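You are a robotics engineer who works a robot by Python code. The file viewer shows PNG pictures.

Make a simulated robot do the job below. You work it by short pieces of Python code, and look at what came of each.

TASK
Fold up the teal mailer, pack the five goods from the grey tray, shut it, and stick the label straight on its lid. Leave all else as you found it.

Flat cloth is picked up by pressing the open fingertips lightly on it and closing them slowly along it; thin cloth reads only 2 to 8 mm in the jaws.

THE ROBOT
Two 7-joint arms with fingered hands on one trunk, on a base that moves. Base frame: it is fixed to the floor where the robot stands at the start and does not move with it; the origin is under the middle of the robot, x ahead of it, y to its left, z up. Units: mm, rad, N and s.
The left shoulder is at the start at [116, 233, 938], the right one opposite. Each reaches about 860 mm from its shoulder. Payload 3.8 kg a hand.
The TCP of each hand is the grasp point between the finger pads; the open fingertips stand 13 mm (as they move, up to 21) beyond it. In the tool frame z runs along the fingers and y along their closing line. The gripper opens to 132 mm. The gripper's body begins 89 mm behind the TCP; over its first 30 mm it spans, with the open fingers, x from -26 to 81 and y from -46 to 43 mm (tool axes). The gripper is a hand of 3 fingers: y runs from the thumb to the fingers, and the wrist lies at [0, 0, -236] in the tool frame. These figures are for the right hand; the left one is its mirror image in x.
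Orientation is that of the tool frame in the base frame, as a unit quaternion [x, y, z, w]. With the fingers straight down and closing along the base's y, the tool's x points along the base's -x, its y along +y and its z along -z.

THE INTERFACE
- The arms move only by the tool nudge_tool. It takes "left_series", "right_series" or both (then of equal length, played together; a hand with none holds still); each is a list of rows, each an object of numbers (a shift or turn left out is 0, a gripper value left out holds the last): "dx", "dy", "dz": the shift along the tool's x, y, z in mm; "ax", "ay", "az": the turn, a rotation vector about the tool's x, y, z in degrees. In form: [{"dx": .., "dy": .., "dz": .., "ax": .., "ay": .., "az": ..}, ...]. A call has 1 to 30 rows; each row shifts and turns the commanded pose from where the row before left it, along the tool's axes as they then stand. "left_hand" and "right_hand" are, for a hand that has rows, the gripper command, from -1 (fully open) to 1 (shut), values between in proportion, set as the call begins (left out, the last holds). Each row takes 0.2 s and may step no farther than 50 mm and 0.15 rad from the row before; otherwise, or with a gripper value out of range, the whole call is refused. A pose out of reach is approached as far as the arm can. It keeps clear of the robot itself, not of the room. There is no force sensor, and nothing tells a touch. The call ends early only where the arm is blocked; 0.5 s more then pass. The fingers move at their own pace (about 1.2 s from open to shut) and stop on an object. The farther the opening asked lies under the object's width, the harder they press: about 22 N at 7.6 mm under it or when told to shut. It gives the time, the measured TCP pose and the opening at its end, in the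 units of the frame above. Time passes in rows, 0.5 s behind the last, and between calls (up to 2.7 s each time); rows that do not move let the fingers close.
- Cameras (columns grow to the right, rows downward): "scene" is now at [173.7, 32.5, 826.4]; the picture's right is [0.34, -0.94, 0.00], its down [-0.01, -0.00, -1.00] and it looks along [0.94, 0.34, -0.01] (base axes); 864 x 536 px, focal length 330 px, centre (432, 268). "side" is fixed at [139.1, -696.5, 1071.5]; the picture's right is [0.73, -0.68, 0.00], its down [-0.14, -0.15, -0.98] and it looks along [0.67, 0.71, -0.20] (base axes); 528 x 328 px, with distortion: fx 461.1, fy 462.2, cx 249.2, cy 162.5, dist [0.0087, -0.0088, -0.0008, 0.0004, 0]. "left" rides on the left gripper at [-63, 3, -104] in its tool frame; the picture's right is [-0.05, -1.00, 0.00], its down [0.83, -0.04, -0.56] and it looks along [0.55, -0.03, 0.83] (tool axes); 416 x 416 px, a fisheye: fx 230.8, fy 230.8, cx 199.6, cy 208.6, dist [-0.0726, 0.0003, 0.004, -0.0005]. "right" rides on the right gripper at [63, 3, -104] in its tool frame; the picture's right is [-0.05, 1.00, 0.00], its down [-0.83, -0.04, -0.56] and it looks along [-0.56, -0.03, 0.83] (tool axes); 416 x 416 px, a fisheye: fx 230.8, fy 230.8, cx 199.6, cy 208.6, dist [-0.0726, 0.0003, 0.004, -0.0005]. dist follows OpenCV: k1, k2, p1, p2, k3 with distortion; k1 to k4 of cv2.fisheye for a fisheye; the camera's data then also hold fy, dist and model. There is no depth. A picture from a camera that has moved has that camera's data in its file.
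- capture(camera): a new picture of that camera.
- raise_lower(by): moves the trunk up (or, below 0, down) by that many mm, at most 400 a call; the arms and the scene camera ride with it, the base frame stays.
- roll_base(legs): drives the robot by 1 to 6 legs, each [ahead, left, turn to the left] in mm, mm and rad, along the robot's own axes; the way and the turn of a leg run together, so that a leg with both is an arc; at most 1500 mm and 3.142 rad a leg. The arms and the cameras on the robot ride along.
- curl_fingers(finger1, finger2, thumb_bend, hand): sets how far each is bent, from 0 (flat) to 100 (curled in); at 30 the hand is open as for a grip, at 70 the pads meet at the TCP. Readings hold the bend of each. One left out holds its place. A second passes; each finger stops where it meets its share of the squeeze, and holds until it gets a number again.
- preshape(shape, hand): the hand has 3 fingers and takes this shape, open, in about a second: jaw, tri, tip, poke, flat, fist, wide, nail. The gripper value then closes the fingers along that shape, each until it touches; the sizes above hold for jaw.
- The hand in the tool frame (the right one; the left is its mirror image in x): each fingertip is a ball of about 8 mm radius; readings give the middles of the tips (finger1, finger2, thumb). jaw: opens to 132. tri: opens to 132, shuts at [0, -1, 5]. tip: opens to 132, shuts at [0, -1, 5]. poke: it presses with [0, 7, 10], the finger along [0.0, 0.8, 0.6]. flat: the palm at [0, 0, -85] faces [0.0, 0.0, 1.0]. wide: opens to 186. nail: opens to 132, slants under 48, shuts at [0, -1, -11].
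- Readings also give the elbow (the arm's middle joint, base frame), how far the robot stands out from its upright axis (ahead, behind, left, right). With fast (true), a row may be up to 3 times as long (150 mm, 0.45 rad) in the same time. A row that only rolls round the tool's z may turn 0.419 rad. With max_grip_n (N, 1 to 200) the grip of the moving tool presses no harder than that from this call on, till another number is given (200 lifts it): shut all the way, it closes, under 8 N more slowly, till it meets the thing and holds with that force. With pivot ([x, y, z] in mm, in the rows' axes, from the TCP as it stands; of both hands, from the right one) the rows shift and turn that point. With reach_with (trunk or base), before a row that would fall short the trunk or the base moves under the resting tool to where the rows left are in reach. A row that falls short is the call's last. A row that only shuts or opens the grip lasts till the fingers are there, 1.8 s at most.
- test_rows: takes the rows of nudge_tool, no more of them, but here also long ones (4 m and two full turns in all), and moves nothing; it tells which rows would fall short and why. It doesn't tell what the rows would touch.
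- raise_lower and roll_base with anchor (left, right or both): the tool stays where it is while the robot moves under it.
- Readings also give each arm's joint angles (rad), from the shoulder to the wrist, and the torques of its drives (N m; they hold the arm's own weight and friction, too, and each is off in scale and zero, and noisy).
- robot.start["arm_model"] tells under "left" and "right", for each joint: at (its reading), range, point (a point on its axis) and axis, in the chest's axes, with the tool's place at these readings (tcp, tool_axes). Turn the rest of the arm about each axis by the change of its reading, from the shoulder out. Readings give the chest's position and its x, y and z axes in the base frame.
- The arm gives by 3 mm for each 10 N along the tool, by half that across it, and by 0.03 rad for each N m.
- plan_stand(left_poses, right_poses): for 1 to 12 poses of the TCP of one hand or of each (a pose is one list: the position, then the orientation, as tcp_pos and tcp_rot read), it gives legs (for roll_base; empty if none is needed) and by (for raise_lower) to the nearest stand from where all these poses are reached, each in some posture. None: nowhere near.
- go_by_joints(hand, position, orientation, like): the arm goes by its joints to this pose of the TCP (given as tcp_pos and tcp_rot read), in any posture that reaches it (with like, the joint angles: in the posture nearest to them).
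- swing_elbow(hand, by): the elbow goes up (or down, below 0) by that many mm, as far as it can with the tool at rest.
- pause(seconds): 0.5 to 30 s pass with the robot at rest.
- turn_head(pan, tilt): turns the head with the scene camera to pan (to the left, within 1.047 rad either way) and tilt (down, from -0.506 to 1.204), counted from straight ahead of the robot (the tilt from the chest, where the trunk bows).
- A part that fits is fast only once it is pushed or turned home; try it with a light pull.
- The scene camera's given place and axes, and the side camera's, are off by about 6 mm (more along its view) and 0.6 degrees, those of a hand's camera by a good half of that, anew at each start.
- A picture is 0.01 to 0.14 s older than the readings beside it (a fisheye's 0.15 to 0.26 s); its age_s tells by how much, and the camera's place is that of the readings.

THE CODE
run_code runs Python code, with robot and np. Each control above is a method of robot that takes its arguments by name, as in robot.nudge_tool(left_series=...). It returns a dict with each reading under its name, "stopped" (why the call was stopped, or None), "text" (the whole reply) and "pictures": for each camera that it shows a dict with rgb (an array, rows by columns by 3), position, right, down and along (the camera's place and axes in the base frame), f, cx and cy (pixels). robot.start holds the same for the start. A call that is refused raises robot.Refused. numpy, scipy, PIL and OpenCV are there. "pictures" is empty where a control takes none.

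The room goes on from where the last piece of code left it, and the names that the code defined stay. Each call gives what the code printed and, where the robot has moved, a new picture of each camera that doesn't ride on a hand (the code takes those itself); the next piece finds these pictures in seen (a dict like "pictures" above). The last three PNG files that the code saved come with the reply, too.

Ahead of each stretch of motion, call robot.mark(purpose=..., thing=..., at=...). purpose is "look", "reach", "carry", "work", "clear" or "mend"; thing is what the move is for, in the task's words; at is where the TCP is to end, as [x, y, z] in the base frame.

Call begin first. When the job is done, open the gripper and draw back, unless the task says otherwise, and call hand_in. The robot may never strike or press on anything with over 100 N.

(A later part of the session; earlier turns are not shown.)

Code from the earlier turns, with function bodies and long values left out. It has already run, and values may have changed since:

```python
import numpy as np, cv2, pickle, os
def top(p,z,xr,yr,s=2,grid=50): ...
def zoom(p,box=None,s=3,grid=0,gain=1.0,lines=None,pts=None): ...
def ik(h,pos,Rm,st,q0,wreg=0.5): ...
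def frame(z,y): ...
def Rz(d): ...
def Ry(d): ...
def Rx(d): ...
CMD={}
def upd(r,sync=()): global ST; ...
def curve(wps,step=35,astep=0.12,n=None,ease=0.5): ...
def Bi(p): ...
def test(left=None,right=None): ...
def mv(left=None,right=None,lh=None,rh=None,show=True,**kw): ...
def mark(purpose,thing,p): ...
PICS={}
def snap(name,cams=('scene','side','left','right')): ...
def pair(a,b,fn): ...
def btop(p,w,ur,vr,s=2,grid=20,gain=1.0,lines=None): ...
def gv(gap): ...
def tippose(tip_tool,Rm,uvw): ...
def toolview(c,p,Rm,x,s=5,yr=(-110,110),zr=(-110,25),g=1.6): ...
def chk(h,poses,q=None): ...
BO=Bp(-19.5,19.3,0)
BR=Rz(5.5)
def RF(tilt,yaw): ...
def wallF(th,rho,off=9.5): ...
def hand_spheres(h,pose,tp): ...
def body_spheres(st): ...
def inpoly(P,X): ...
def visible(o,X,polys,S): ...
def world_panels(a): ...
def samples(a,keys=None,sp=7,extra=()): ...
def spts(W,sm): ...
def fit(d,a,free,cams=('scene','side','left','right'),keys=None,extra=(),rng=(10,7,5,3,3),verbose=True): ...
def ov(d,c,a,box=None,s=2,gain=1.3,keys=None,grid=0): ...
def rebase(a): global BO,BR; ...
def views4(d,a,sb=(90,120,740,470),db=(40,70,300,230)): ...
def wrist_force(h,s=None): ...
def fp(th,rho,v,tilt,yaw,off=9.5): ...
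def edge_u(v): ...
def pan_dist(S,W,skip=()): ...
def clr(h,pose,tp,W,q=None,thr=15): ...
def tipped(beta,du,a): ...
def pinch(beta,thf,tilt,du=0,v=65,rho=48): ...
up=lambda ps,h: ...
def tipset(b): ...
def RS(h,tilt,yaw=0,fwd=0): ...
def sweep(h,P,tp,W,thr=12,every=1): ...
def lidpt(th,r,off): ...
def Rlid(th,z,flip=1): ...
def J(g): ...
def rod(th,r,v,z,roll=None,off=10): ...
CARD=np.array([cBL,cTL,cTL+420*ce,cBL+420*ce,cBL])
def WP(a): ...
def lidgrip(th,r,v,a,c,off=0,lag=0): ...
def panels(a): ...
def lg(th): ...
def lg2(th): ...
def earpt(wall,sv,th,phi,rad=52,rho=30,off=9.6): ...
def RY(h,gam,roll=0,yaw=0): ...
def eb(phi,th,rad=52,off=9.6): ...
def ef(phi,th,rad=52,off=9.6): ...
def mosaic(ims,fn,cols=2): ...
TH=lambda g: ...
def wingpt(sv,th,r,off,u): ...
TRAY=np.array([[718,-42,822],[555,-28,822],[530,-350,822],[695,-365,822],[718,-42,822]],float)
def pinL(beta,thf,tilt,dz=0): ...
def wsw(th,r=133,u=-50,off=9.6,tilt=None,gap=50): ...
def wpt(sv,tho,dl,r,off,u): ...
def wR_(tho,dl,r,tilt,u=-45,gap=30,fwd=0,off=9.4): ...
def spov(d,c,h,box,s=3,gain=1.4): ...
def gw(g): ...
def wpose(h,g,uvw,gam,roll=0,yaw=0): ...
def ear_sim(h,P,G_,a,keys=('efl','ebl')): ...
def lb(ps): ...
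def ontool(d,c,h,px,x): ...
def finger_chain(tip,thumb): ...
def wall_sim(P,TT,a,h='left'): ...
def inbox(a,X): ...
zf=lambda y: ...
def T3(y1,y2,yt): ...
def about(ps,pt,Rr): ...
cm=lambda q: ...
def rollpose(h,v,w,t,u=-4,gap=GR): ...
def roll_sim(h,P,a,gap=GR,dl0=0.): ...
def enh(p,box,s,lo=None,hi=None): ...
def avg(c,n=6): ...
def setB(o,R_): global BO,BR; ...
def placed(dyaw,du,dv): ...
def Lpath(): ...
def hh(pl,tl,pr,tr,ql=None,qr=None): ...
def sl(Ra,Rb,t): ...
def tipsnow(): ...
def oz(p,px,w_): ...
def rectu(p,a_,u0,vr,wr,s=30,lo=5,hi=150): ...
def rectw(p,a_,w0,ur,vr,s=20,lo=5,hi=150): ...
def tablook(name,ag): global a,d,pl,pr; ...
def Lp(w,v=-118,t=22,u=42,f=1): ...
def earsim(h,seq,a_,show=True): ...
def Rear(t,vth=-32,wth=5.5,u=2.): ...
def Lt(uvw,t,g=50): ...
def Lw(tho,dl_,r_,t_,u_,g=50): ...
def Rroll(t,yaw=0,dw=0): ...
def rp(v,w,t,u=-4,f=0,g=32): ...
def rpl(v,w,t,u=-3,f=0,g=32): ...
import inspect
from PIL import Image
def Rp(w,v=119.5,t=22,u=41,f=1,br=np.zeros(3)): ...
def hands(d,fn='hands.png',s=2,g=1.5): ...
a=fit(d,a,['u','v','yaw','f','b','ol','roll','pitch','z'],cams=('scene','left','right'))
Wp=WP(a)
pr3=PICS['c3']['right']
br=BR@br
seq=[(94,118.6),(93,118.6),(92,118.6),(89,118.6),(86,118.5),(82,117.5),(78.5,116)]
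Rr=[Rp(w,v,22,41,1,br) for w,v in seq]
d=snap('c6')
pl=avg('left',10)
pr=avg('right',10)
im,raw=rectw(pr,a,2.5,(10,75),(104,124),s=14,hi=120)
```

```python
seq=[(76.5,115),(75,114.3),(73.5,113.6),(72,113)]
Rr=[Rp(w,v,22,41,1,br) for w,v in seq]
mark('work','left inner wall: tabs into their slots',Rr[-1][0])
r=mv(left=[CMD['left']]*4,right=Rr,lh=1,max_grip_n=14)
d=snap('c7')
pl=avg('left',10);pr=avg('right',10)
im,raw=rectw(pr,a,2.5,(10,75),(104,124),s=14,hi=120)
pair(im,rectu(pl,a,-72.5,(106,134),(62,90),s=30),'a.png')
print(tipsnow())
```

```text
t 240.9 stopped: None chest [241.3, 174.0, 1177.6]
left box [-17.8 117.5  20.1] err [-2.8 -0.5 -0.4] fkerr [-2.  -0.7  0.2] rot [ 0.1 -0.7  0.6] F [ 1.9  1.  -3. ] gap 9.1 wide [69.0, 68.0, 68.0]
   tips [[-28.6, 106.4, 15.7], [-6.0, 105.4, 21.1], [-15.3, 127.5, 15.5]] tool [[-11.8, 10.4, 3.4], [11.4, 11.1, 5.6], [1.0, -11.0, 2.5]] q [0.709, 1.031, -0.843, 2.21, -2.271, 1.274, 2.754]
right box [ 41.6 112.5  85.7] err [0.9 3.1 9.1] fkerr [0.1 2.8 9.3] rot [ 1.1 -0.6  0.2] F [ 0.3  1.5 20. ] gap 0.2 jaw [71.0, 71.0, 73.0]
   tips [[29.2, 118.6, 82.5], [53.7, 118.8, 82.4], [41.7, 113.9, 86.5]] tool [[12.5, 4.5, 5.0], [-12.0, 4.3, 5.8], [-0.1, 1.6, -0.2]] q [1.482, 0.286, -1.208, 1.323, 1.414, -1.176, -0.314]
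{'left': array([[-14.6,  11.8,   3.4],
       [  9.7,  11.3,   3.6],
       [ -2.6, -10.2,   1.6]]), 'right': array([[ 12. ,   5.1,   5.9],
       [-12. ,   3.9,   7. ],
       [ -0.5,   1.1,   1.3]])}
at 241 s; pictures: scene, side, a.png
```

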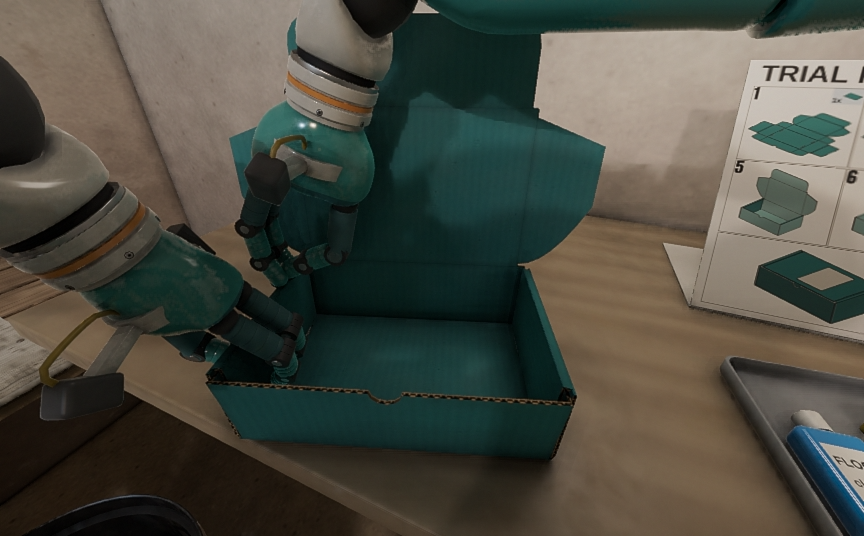

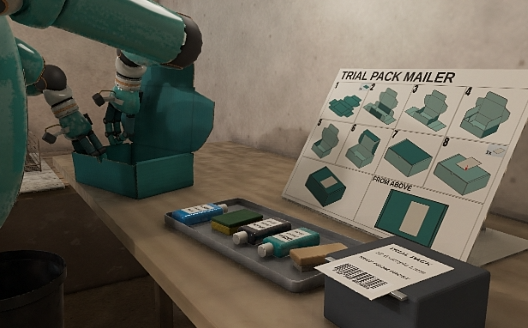

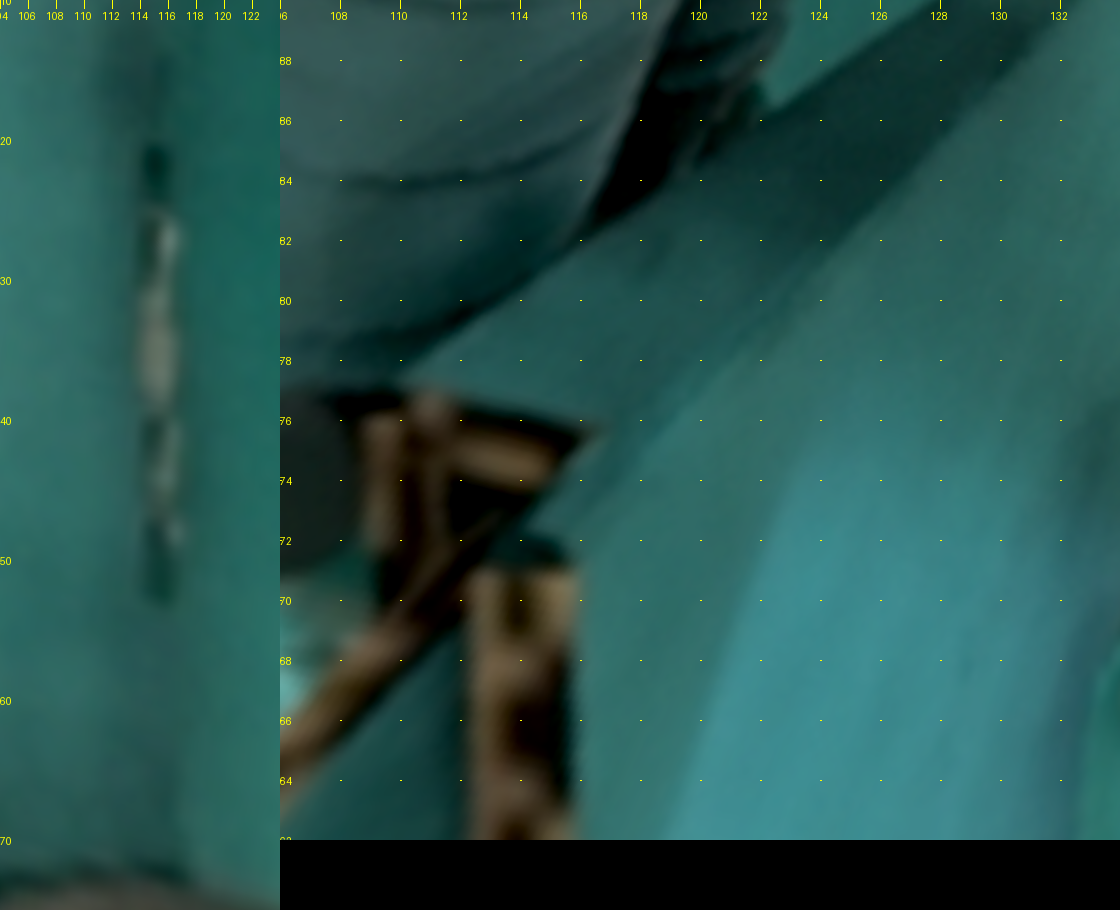

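```python
seq=[(71,112.5),(69,111.5),(67,110.5),(65,109.5),(63,108.5)]
Rr=[Rp(w,v,22,41,1,br) for w,v in seq]
r=mv(left=[CMD['left']],lh=1,max_grip_n=5,show=False)
r=mv(right=Rr)
d=snap('c8')
pl=avg('left',10);pr=avg('right',10)
im,raw=rectw(pr,a,2.5,(10,75),(104,124),s=14,hi=120)
pair(im,rectu(pl,a,-72.5,(106,134),(62,90),s=30),'a.png')
print(tipsnow())
```

```text
t 243.3 stopped: None chest [239.2, 174.0, 1178.0]
left box [-18.2 117.3  20.8] err [-3.2 -0.7  0.3] fkerr [-4.1 -0.6  1. ] rot [ 0.1 -0.8  0.8] F [ 1.5  1.1 -0.4] gap 8.4 wide [68.0, 68.0, 68.0]
   tips [[-29.0, 104.5, 16.3], [-5.7, 104.3, 21.9], [-15.8, 127.5, 14.2]] tool [[-11.8, 12.0, 4.0], [12.0, 12.1, 6.0], [0.3, -11.6, 4.3]] q [0.709, 1.031, -0.843, 2.21, -2.269, 1.274, 2.754]
right box [ 41.4 110.7  85.5] err [ 0.6  5.8 17.9] fkerr [-0.7  6.  18.2] rot [ 1.8 -0.5  0.3] F [-1.2  4.3 31.8] gap 0.2 jaw [71.0, 71.0, 73.0]
   tips [[29.2, 118.0, 83.7], [54.1, 117.4, 82.5], [41.4, 112.1, 86.3]] tool [[12.2, 6.1, 4.3], [-12.7, 4.7, 5.7], [-0.1, 1.6, -0.2]] q [1.471, 0.295, -1.203, 1.33, 1.414, -1.166, -0.323]
{'left': array([[-14.4,  13. ,   2.7],
       [  9.1,  13. ,   5. ],
       [ -2.8, -11.4,   2.3]]), 'right': array([[ 11.5,   5.5,   6.1],
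       [-12.6,   4.3,   7.1],
       [  0. ,   0.7,   1.1]])}
at 243 s; pictures: scene, side, a.png
```

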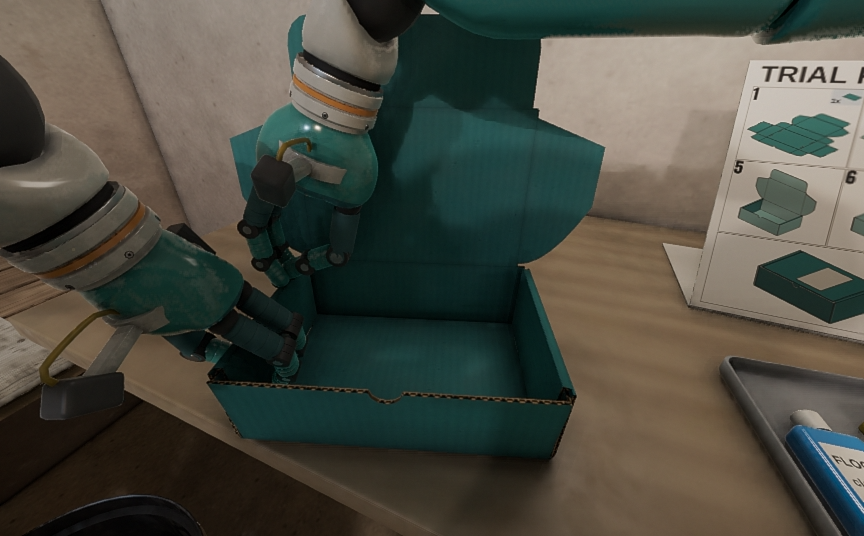

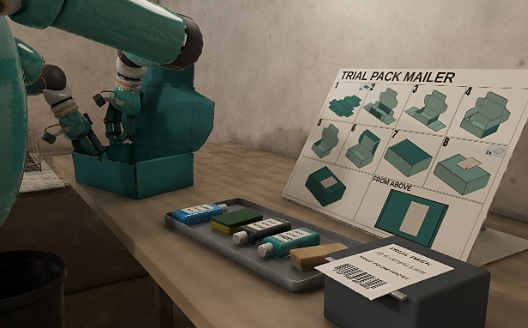

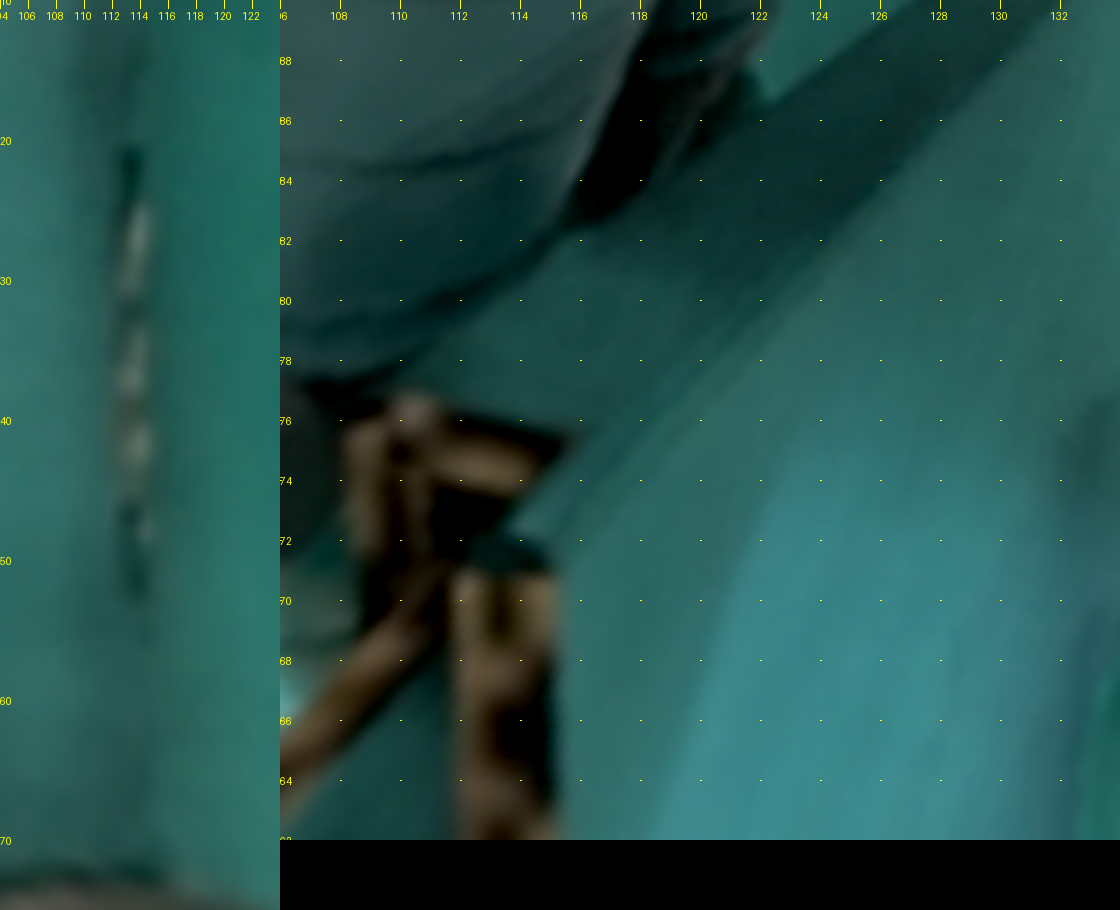

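```python
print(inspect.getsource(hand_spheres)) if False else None
for g in (20,42,52,60,76):
    S=hand_spheres('right',(np.zeros(3),np.eye(3)),J(g))
    f=S[:15];t=S[30:45]
    print(g,'finger',[(int(x[1]+x[3]),int(x[2])) for x in f[::2]],'thumb',[(int(x[1]-x[3]),int(x[2])) for x in t[::2]])
print(S[45:].round(0))
m=robot.start['arm_model']
print([j['range'] for j in m['right']['joints']] if 'joints' in m['right'] else m['right'])
print([j['range'] for j in m['left']['joints']] if 'joints' in m['left'] else '')
print(TRAY,CARD)
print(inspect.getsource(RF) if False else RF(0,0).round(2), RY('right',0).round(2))
```

```text
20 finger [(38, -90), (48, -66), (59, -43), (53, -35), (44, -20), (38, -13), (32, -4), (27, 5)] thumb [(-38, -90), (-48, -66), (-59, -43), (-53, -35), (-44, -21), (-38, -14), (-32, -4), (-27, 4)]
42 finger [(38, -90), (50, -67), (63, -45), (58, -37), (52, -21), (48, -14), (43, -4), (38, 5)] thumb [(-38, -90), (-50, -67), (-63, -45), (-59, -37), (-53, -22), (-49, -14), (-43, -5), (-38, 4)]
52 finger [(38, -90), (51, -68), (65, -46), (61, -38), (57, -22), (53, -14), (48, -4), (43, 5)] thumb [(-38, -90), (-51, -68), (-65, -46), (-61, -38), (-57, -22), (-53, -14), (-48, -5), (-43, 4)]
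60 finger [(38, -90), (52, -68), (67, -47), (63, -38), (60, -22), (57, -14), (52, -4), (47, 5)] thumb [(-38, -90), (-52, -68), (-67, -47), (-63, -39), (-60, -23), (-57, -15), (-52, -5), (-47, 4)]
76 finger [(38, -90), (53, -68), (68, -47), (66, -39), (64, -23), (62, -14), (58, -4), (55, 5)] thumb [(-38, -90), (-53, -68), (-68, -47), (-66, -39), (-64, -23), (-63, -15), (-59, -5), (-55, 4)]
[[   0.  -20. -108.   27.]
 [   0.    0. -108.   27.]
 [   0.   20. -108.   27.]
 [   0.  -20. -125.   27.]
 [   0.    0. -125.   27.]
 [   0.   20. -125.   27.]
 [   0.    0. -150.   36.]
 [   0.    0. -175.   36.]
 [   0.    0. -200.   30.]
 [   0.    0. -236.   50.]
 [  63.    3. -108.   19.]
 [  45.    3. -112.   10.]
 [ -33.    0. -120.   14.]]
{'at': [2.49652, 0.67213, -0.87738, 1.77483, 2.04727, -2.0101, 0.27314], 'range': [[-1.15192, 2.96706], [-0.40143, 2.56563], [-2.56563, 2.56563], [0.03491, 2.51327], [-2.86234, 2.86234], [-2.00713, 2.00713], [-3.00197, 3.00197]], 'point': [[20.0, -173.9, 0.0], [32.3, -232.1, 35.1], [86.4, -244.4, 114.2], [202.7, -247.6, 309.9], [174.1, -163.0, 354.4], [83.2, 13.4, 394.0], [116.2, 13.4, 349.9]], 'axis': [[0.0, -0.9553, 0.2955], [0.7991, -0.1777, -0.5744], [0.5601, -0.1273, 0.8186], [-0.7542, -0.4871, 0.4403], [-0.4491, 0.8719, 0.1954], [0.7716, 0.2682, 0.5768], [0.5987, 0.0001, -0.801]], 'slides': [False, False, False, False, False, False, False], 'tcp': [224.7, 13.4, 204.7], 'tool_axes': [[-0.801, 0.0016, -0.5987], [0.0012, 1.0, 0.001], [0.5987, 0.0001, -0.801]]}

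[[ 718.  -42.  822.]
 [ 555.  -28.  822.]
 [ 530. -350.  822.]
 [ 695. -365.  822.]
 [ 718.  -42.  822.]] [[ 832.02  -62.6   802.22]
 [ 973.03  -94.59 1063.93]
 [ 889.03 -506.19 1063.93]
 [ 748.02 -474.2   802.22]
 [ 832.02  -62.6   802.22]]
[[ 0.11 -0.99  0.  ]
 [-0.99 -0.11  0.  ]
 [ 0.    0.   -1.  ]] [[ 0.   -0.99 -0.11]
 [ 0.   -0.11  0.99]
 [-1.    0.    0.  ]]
at 243 s; pictures: none, as the robot has not moved
```

```python
def RW(yaw,fwd=0,tilt=0):
    """top-down right hand in world axes; yaw 0: tool y along +y, camera toward the robot; yaw -90: tool y along +x"""
    return Ry(-fwd)@Rx(tilt)@Rz(yaw)@frame((0,0,-1),(0,1,0))
Pa=Rp(98,117,22,41,1);Pb=tippose((0,0,4),RS('right',16,0,4),(22,50,140));Pc=tippose((0,0,4),RS('right',8,-4,6),(-35,-160,160))
Pg=(np.array([606,-66,905.]),RW(-5,5))
Rr=[Rp(72,113,22,41,1,br),Rp(84,117.5,22,41,1,br)]+curve([Rp(84,117.5,22,41,1,br),Pa,Pb,Pc,Pg],step=42,astep=0.11)
n=len(Rr);print(n)
L0=CMD['left'];L1=(L0[0]+BR@np.array([12,-45,0.]),L0[1])
Ll=[L0]*4+curve([L0,L1],n=9);Ll+= [L1]*(n-len(Ll))
q=ST['right_joint angles'];ql=ST['left_joint angles']
for i,(P,Pl) in enumerate(zip(Rr,Ll)):
    q,e=ik('right',*P,ST,q,0.5);ql,e2=ik('left',*Pl,ST,ql,0.5)
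    g=0 if i<4 else 58
    a_=dict(a,u=a['u']+Bi(Pl[0])[0]-Bi(L0[0])[0],v=a['v']+Bi(Pl[0])[1]-Bi(L0[0])[1])
    print(i,Bi(P[0]).round(0),clr('right',P,J(g),WP(a_),q),hh(Pl,J(5),P,J(g),ql,q),q,ql[6])
test(left=Ll,right=Rr)
```

```text
17
0 [ 41. 109.  77.] {'ebl': (np.float64(-7.7), 'f2.14'), 'lid': (np.float64(9.8), 'body12'), 'ol': (np.float64(-6.3), 'f1.14'), 'sl': (np.float64(-7.8), 'f1.14'), 'il': (np.float64(-7.8), 'f2.14')} (24.1, 57, 4) [ 1.48  0.27 -1.22  1.29  1.41 -1.18 -0.33] 2.725720367822936
1 [ 41. 114.  89.] {'ebl': (np.float64(2.3), 'th.14'), 'lid': (np.float64(11.0), 'body12'), 'ol': (np.float64(1.8), 'f2.14'), 'sl': (np.float64(0.1), 'f2.14'), 'il': (np.float64(0.1), 'f2.14')} (22.0, 57, 4) [ 1.5   0.27 -1.21  1.29  1.43 -1.2  -0.32] 2.7257195055329366
2 [ 41. 114. 106.] {'lid': (np.float64(13.4), 'body12'), 'sl': (np.float64(12.6), 'th.14'), 'il': (np.float64(12.6), 'th.14')} (24.9, 57, 7) [ 1.53  0.28 -1.19  1.31  1.44 -1.23 -0.3 ] 2.72571950550457
3 [ 36.  99. 123.] {} (29.3, 57, 8) [ 1.55  0.32 -1.19  1.39  1.44 -1.27 -0.26] 2.72571950550457
4 [ 27.  68. 138.] {} (28.3, 57, 13) [ 1.56  0.41 -1.19  1.52  1.44 -1.32 -0.2 ] 2.7300391105681543
5 [ 18.  36. 146.] {} (37.3, 47, 14) [ 1.56  0.5  -1.19  1.64  1.44 -1.36 -0.15] 2.735947926031555
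6 [  9.   2. 152.] {} (53.6, 47, 14) [ 1.55  0.6  -1.18  1.76  1.45 -1.38 -0.12] 2.7428653511084526
7 [ -1. -36. 157.] {} (78.4, 47, 14) [ 1.53  0.7  -1.17  1.87  1.46 -1.41 -0.09] 2.750244131947465
8 [-11. -76. 161.] {} (107.0, 50, 9) [ 1.51  0.81 -1.16  1.98  1.47 -1.42 -0.08] 2.757588822638704
9 [ -22. -116.  163.] {} (138.0, 50, 9) [ 1.48  0.93 -1.15  2.08  1.48 -1.44 -0.08] 2.7644644133895686
10 [ -34. -155.  164.] {} (169.0, 47, 9) [ 1.45  1.04 -1.14  2.16  1.5  -1.44 -0.09] 2.770495475770946
11 [ -45. -190.  161.] {} (197.3, 4, 29) [ 1.42  1.14 -1.13  2.23  1.51 -1.44 -0.11] 2.7753562319377
12 [ -56. -223.  153.] {} (221.0, 19, 9) [ 1.38  1.24 -1.14  2.28  1.5  -1.43 -0.12] 2.778751905833253
13 [ -67. -253.  140.] {} (244.0, 19, 9) [ 1.33  1.32 -1.15  2.32  1.48 -1.41 -0.14] 2.7787520148926714
14 [ -77. -280.  127.] {} (265.2, 19, 9) [ 1.28  1.39 -1.16  2.35  1.45 -1.38 -0.16] 2.778752014896004
15 [ -86. -301.  115.] {} (283.8, 19, 9) [ 1.24  1.45 -1.18  2.37  1.42 -1.35 -0.18] 2.778752014896004
16 [ -92. -318.  105.] {} (297.1, 19, 4) [ 1.2   1.49 -1.2   2.38  1.39 -1.33 -0.19] 2.778752014896004
every row is in reach
left fingertips at the last pose, as now bent (base frame): [[639.0, 318.0, 817.0], [663.0, 320.0, 822.0], [650.0, 343.0, 815.0]]
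right fingertips at the last pose, as now bent (base frame): [[595.0, -59.0, 898.0], [618.0, -62.0, 899.0], [606.0, -65.0, 904.0]]
at 243 s; pictures: scene, side
```

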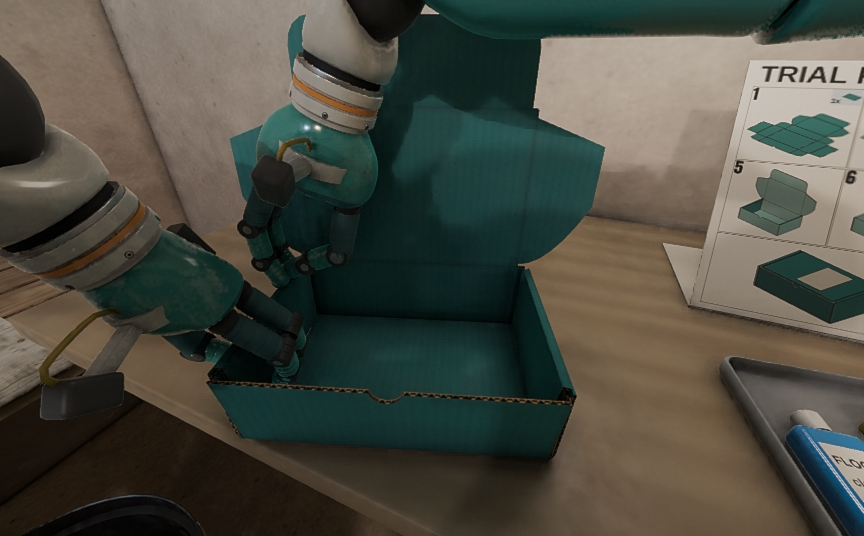

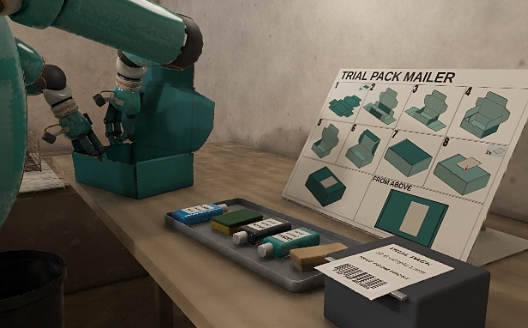

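```python
mark('clear','top of the left side wall',Rr[3][0])
r=mv(right=Rr[:4],show=False)
mark('reach','blue bottle in the tray (left hand slides the mailer in from the edge)',Pg[0])
r=mv(left=Ll[4:],right=Rr[4:],rh=gv(58))
d=snap('c9');hands(d)
```

```text
t 249.1 stopped: None chest [242.3, 174.1, 1177.0]
left box [-6.4 71.8 21.7] err [-3.4 -1.2  1.2] fkerr [-1.5 -1.1  0.3] rot [-0.  -0.7  0.6] F [ 0.4 -0.1 -0.8] gap 8.4 wide [68.0, 68.0, 68.0]
   tips [[-17.2, 59.1, 17.2], [5.3, 59.8, 23.6], [-4.0, 82.0, 15.1]] tool [[-11.8, 12.0, 4.0], [11.5, 11.3, 4.8], [0.3, -11.6, 4.3]] q [0.798, 0.89, -0.897, 2.15, -2.316, 1.353, 2.812]
right box [ -94.4 -317.6  104.5] err [-2.2  0.2 -0.3] fkerr [-0.6 -1.  -0.8] rot [ 0.  -0.1 -0.2] F [ 0.4  0.2 -2. ] gap 57.3 jaw [53.0, 53.0, 53.0]
   tips [[-98.6, -280.1, 98.8], [-75.5, -283.7, 101.2], [-100.9, -355.2, 100.7]] tool [[12.1, 35.9, 4.9], [-11.4, 37.0, 4.6], [-0.8, -38.1, 3.6]] q [1.175, 1.496, -1.162, 2.389, 1.386, -1.34, -0.185]
at 249 s; pictures: scene, side, hands.png
```

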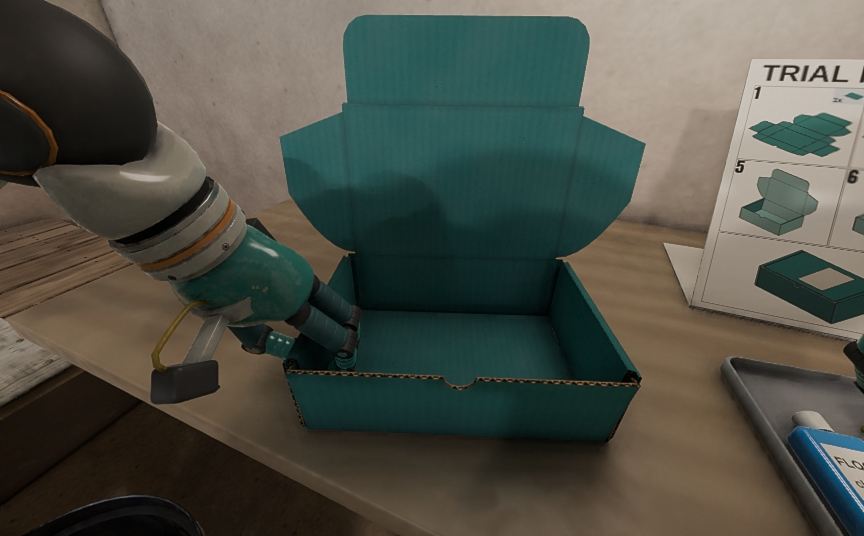

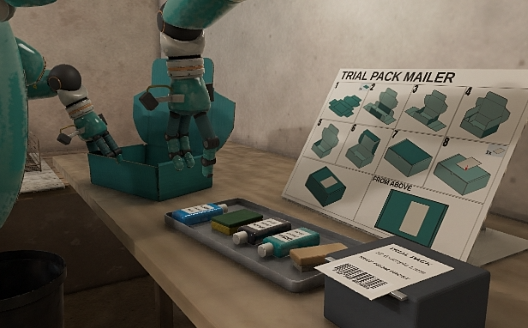

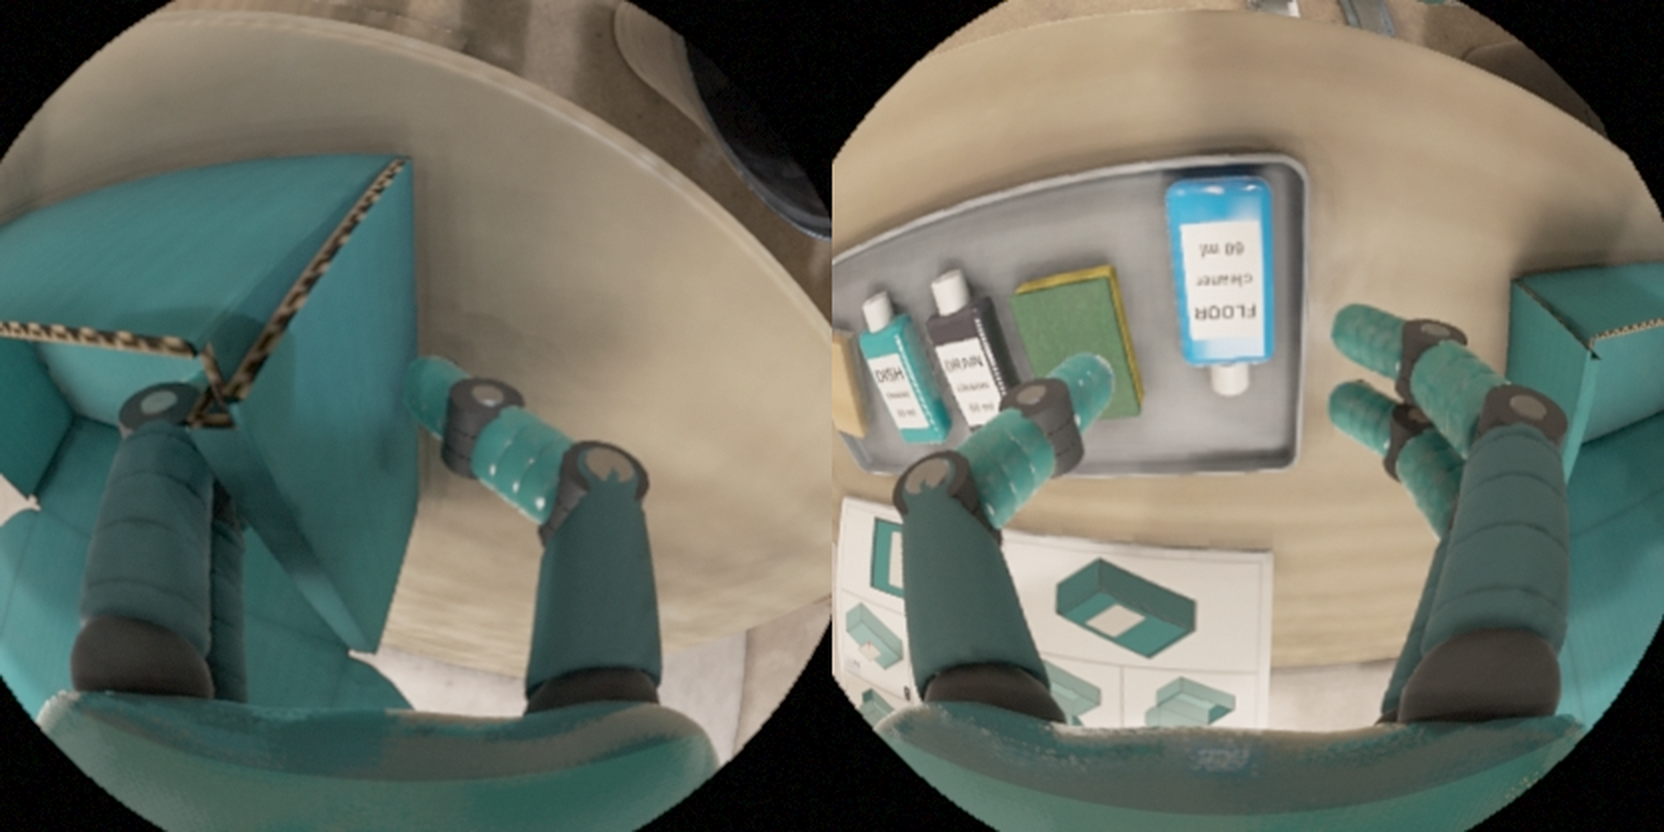

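```python
mark('clear','left side wall of the mailer',CMD['left'][0])
r=mv(left=[CMD['left']],lh=gw(36),max_grip_n=200)
d=snap('c10');hands(d)
a=fit(d,dict(a,u=a['u']+11,v=a['v']-45,roll=0,pitch=0,z=0,sl=72,il=108,ol=90,f=87),['u','v','yaw','f','b'],rng=(10,7,5,3,3))
pl=avg('left',10);ps=avg('scene',8)
pair(enh(ps,(270,240,400,390),6,0,110),rectu(pl,a,-72.5,(106,134),(62,90),s=30),'a.png')
```

```text
t 250.2 stopped: None chest [242.3, 174.1, 1177.0]
left box [-6.5 71.9 21.8] err [-3.5 -1.1  1.3] fkerr [-2.  -1.1  0.7] rot [-0.  -0.7  0.6] F [ 0.5 -0.4 -0.8] gap 35.7 wide [59.0, 59.0, 59.0]
   tips [[-18.7, 45.1, 19.1], [5.1, 46.0, 27.0], [-3.7, 97.6, 11.5]] tool [[-12.8, 26.2, 5.4], [12.3, 25.6, 5.1], [-0.3, -27.5, 4.0]] q [0.798, 0.892, -0.897, 2.152, -2.314, 1.351, 2.812]
right box [ -94.4 -317.6  104.6] err [-2.2  0.2 -0.2] fkerr [-0.6 -1.  -0.8] rot [ 0.  -0.1 -0.2] F [-0.3 -0.1  0.3] gap 57.3 jaw [53.0, 53.0, 53.0]
   tips [[-98.6, -280.1, 98.9], [-75.5, -283.7, 101.3], [-100.9, -355.2, 100.8]] tool [[12.1, 35.9, 4.9], [-11.4, 37.0, 4.6], [-0.8, -38.1, 3.6]] q [1.175, 1.496, -1.162, 2.389, 1.386, -1.34, -0.185]
fit {'u': (16.7, 0.2), 'v': (-45.3, 0.1), 'yaw': (1.5, 0.0), 'f': (86.0, 0.2), 'b': (84.0, 0.1)} {'scene': 177, 'side': 136, 'left': 59, 'right': 18} med 0.54
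at 250 s; pictures: scene, side, hands.png, a.png
```

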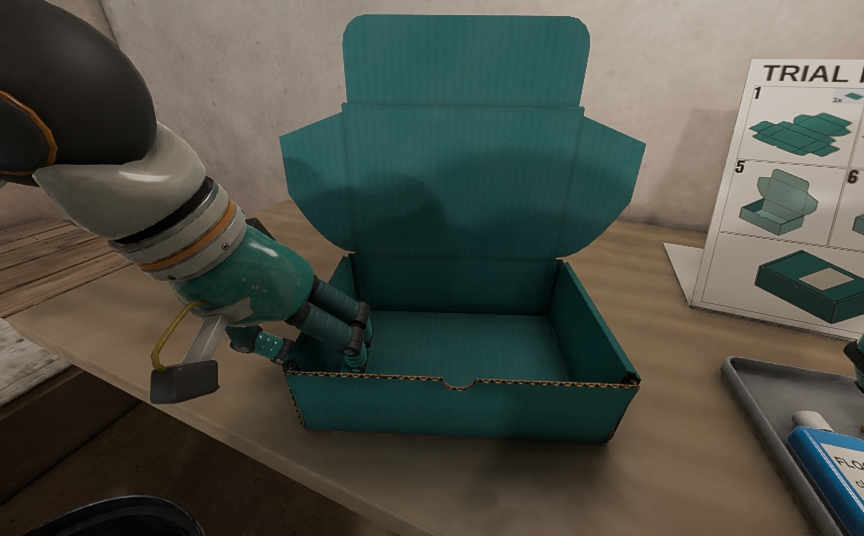

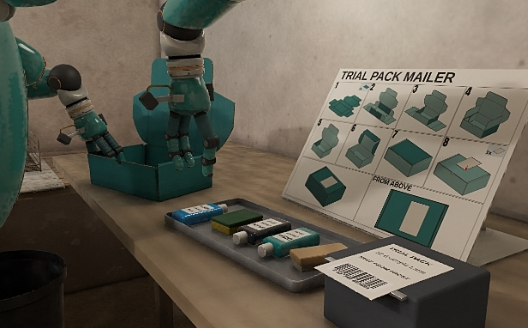

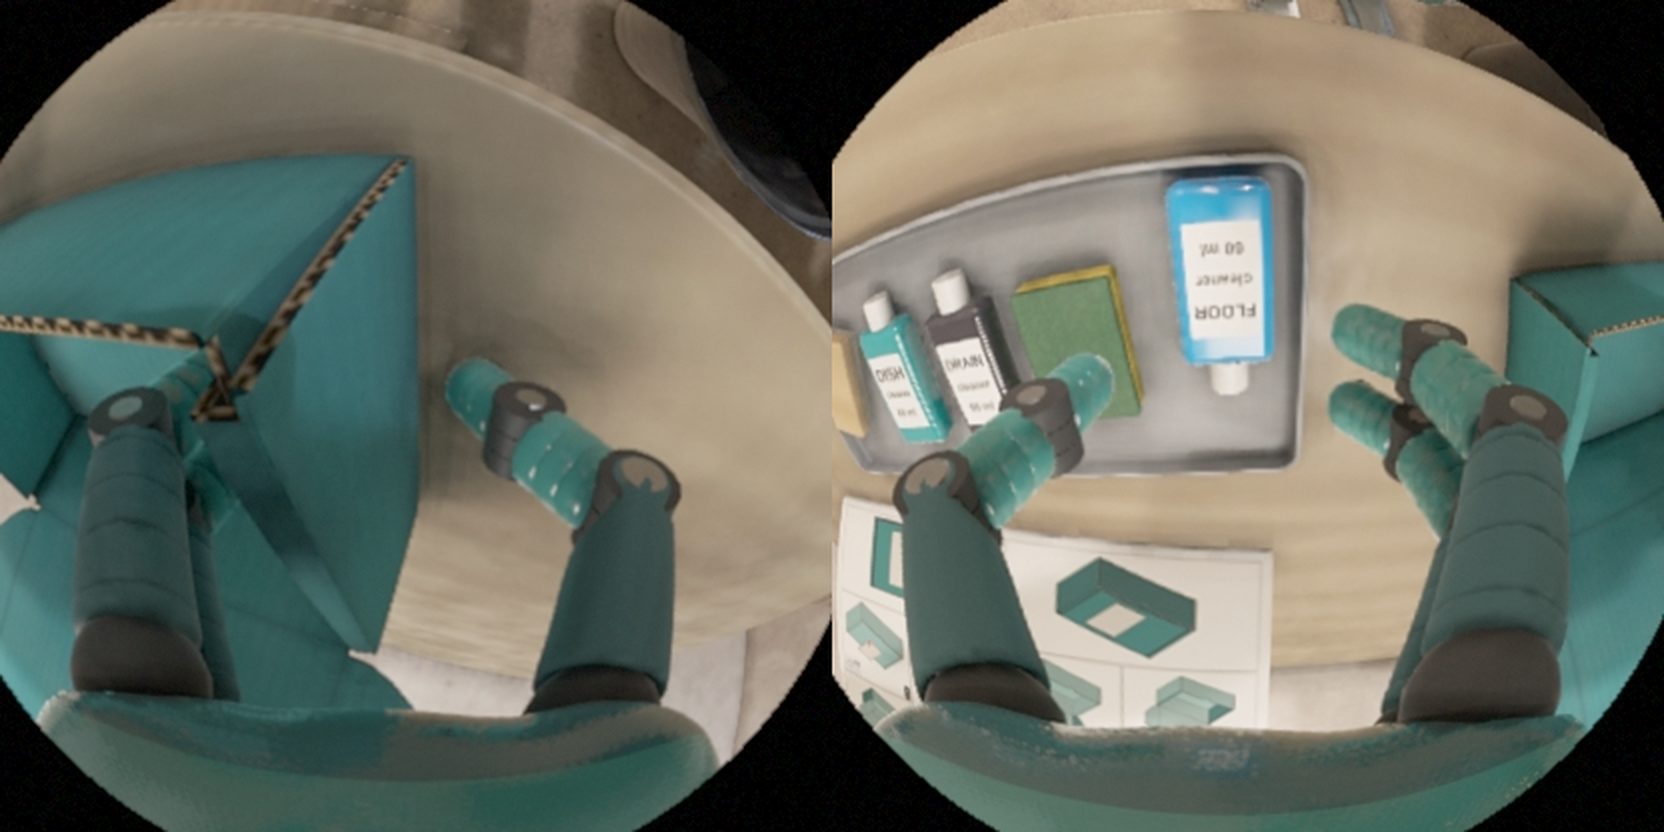

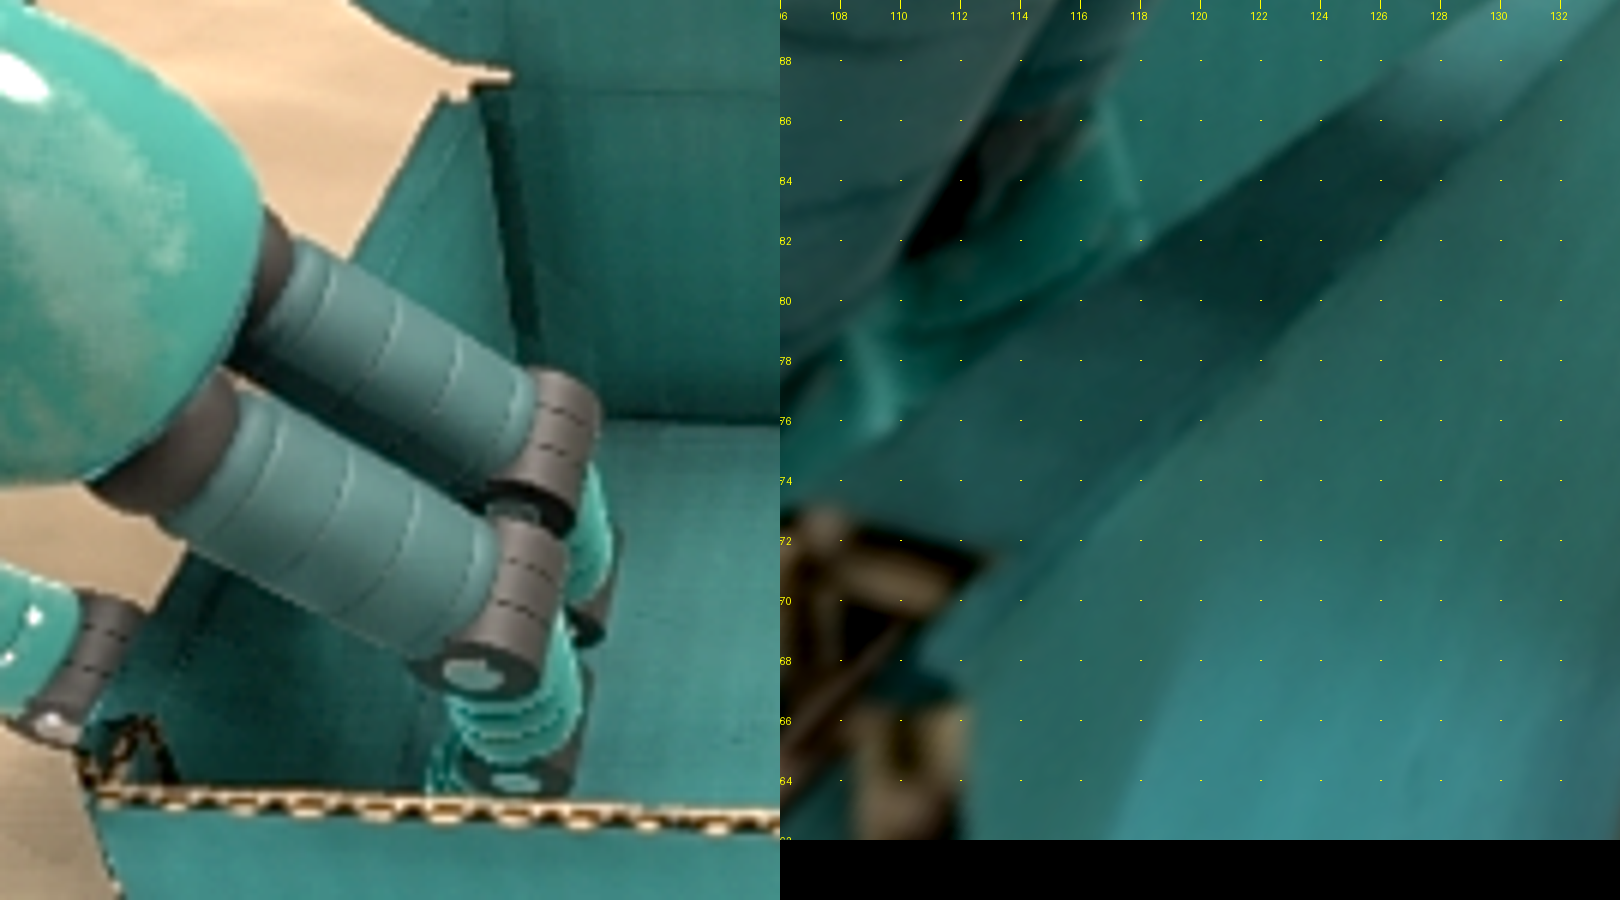

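```python
A=rebase(dict(a,z=0.));a=A;print(BO,a)
prT=avg('right',10);psd=avg('side',10);psc=avg('scene',8)
def sv(im,fn): (im if isinstance(im,Image.Image) else Image.fromarray(im)).save(fn)
sv(top(prT,824,(520,730),(-370,-10),s=4,grid=10),'a.png')
sv(zoom(psd,(155,190,365,295),7,grid=10,gain=1.5),'b.png')
sv(zoom(prT,(0,60,260,250),6,grid=10),'c.png')
print(list(PICS.keys()))
```

```text
BO [683.98 216.95 800.2 ] yaw 7.87
[683.98 216.95 800.2 ] {'f': 85.9908719209404, 'u': 0.0, 'yaw': 0.0, 'v': 0.0, 'efl': 90, 'efr': 90.0, 'b': 83.96283840781938, 'lid': -0.5, 'ebr': 90.0, 'or': 90.0, 'sr': 70.0, 'roll': 0, 'z': 0.0, 'ir': 110.0, 'ebl': 90, 'ol': 90, 'pitch': 0, 'sl': 72, 'il': 108}
['p1', 'p2', 'p3', 'p4', 'p5', 'p6', 'p7', 'p8', 'p9', 'p10', 'p11', 'p12', 'p13', 'p14', 'p15', 'p16', 'p17', 'p18', 'p19', 'p20', 'p21', 'p22', 'p23', 'p24', 'p25', 'p26', 'p27', 'p28', 'c2_0', 'c2_1', 'c2_2', 'c2_3', 'c2_4', 'c2_5', 'c2_6', 'c2_7', 'c2_8', 'c2_9', 'c2_10', 'c2_11', 'c2_12', 'c2_13', 'c2_14', 'c2_15', 'c2_16', 'c2_17', 'c2_18', 'c2_19', 'c2_20', 'c2_21', 'c2_22', 'c2_23', 'c2_24', 'c2_25', 's81', 'c3_0', 'c3_1', 'c3_2', 'c3_3', 'c3_4', 'c3_5', 'c3_6', 'c3_7', 'c3_8', 'c3_9', 'c3_10', 'c3_11', 'c3_12', 'c3_13', 'c3_14', 'c3_15', 'c3_16', 'c3_17', 'c3_18', 'c3_19', 'c3_20', 'c3_21', 'c3_22', 'c3_23', 'c3_24', 'c3_25', 'c4_0', 'c4_1', 'c4_2', 'c4_3', 'c4_4', 'c4_5', 'c4_6', 'c4_7', 'c4_8', 'c0', 'c1', 'c2', 'c3', 'c4', 'c5', 'c6', 'c7', 'c8', 'c9', 'c10']
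at 250 s; pictures: a.png, b.png, c.png
```

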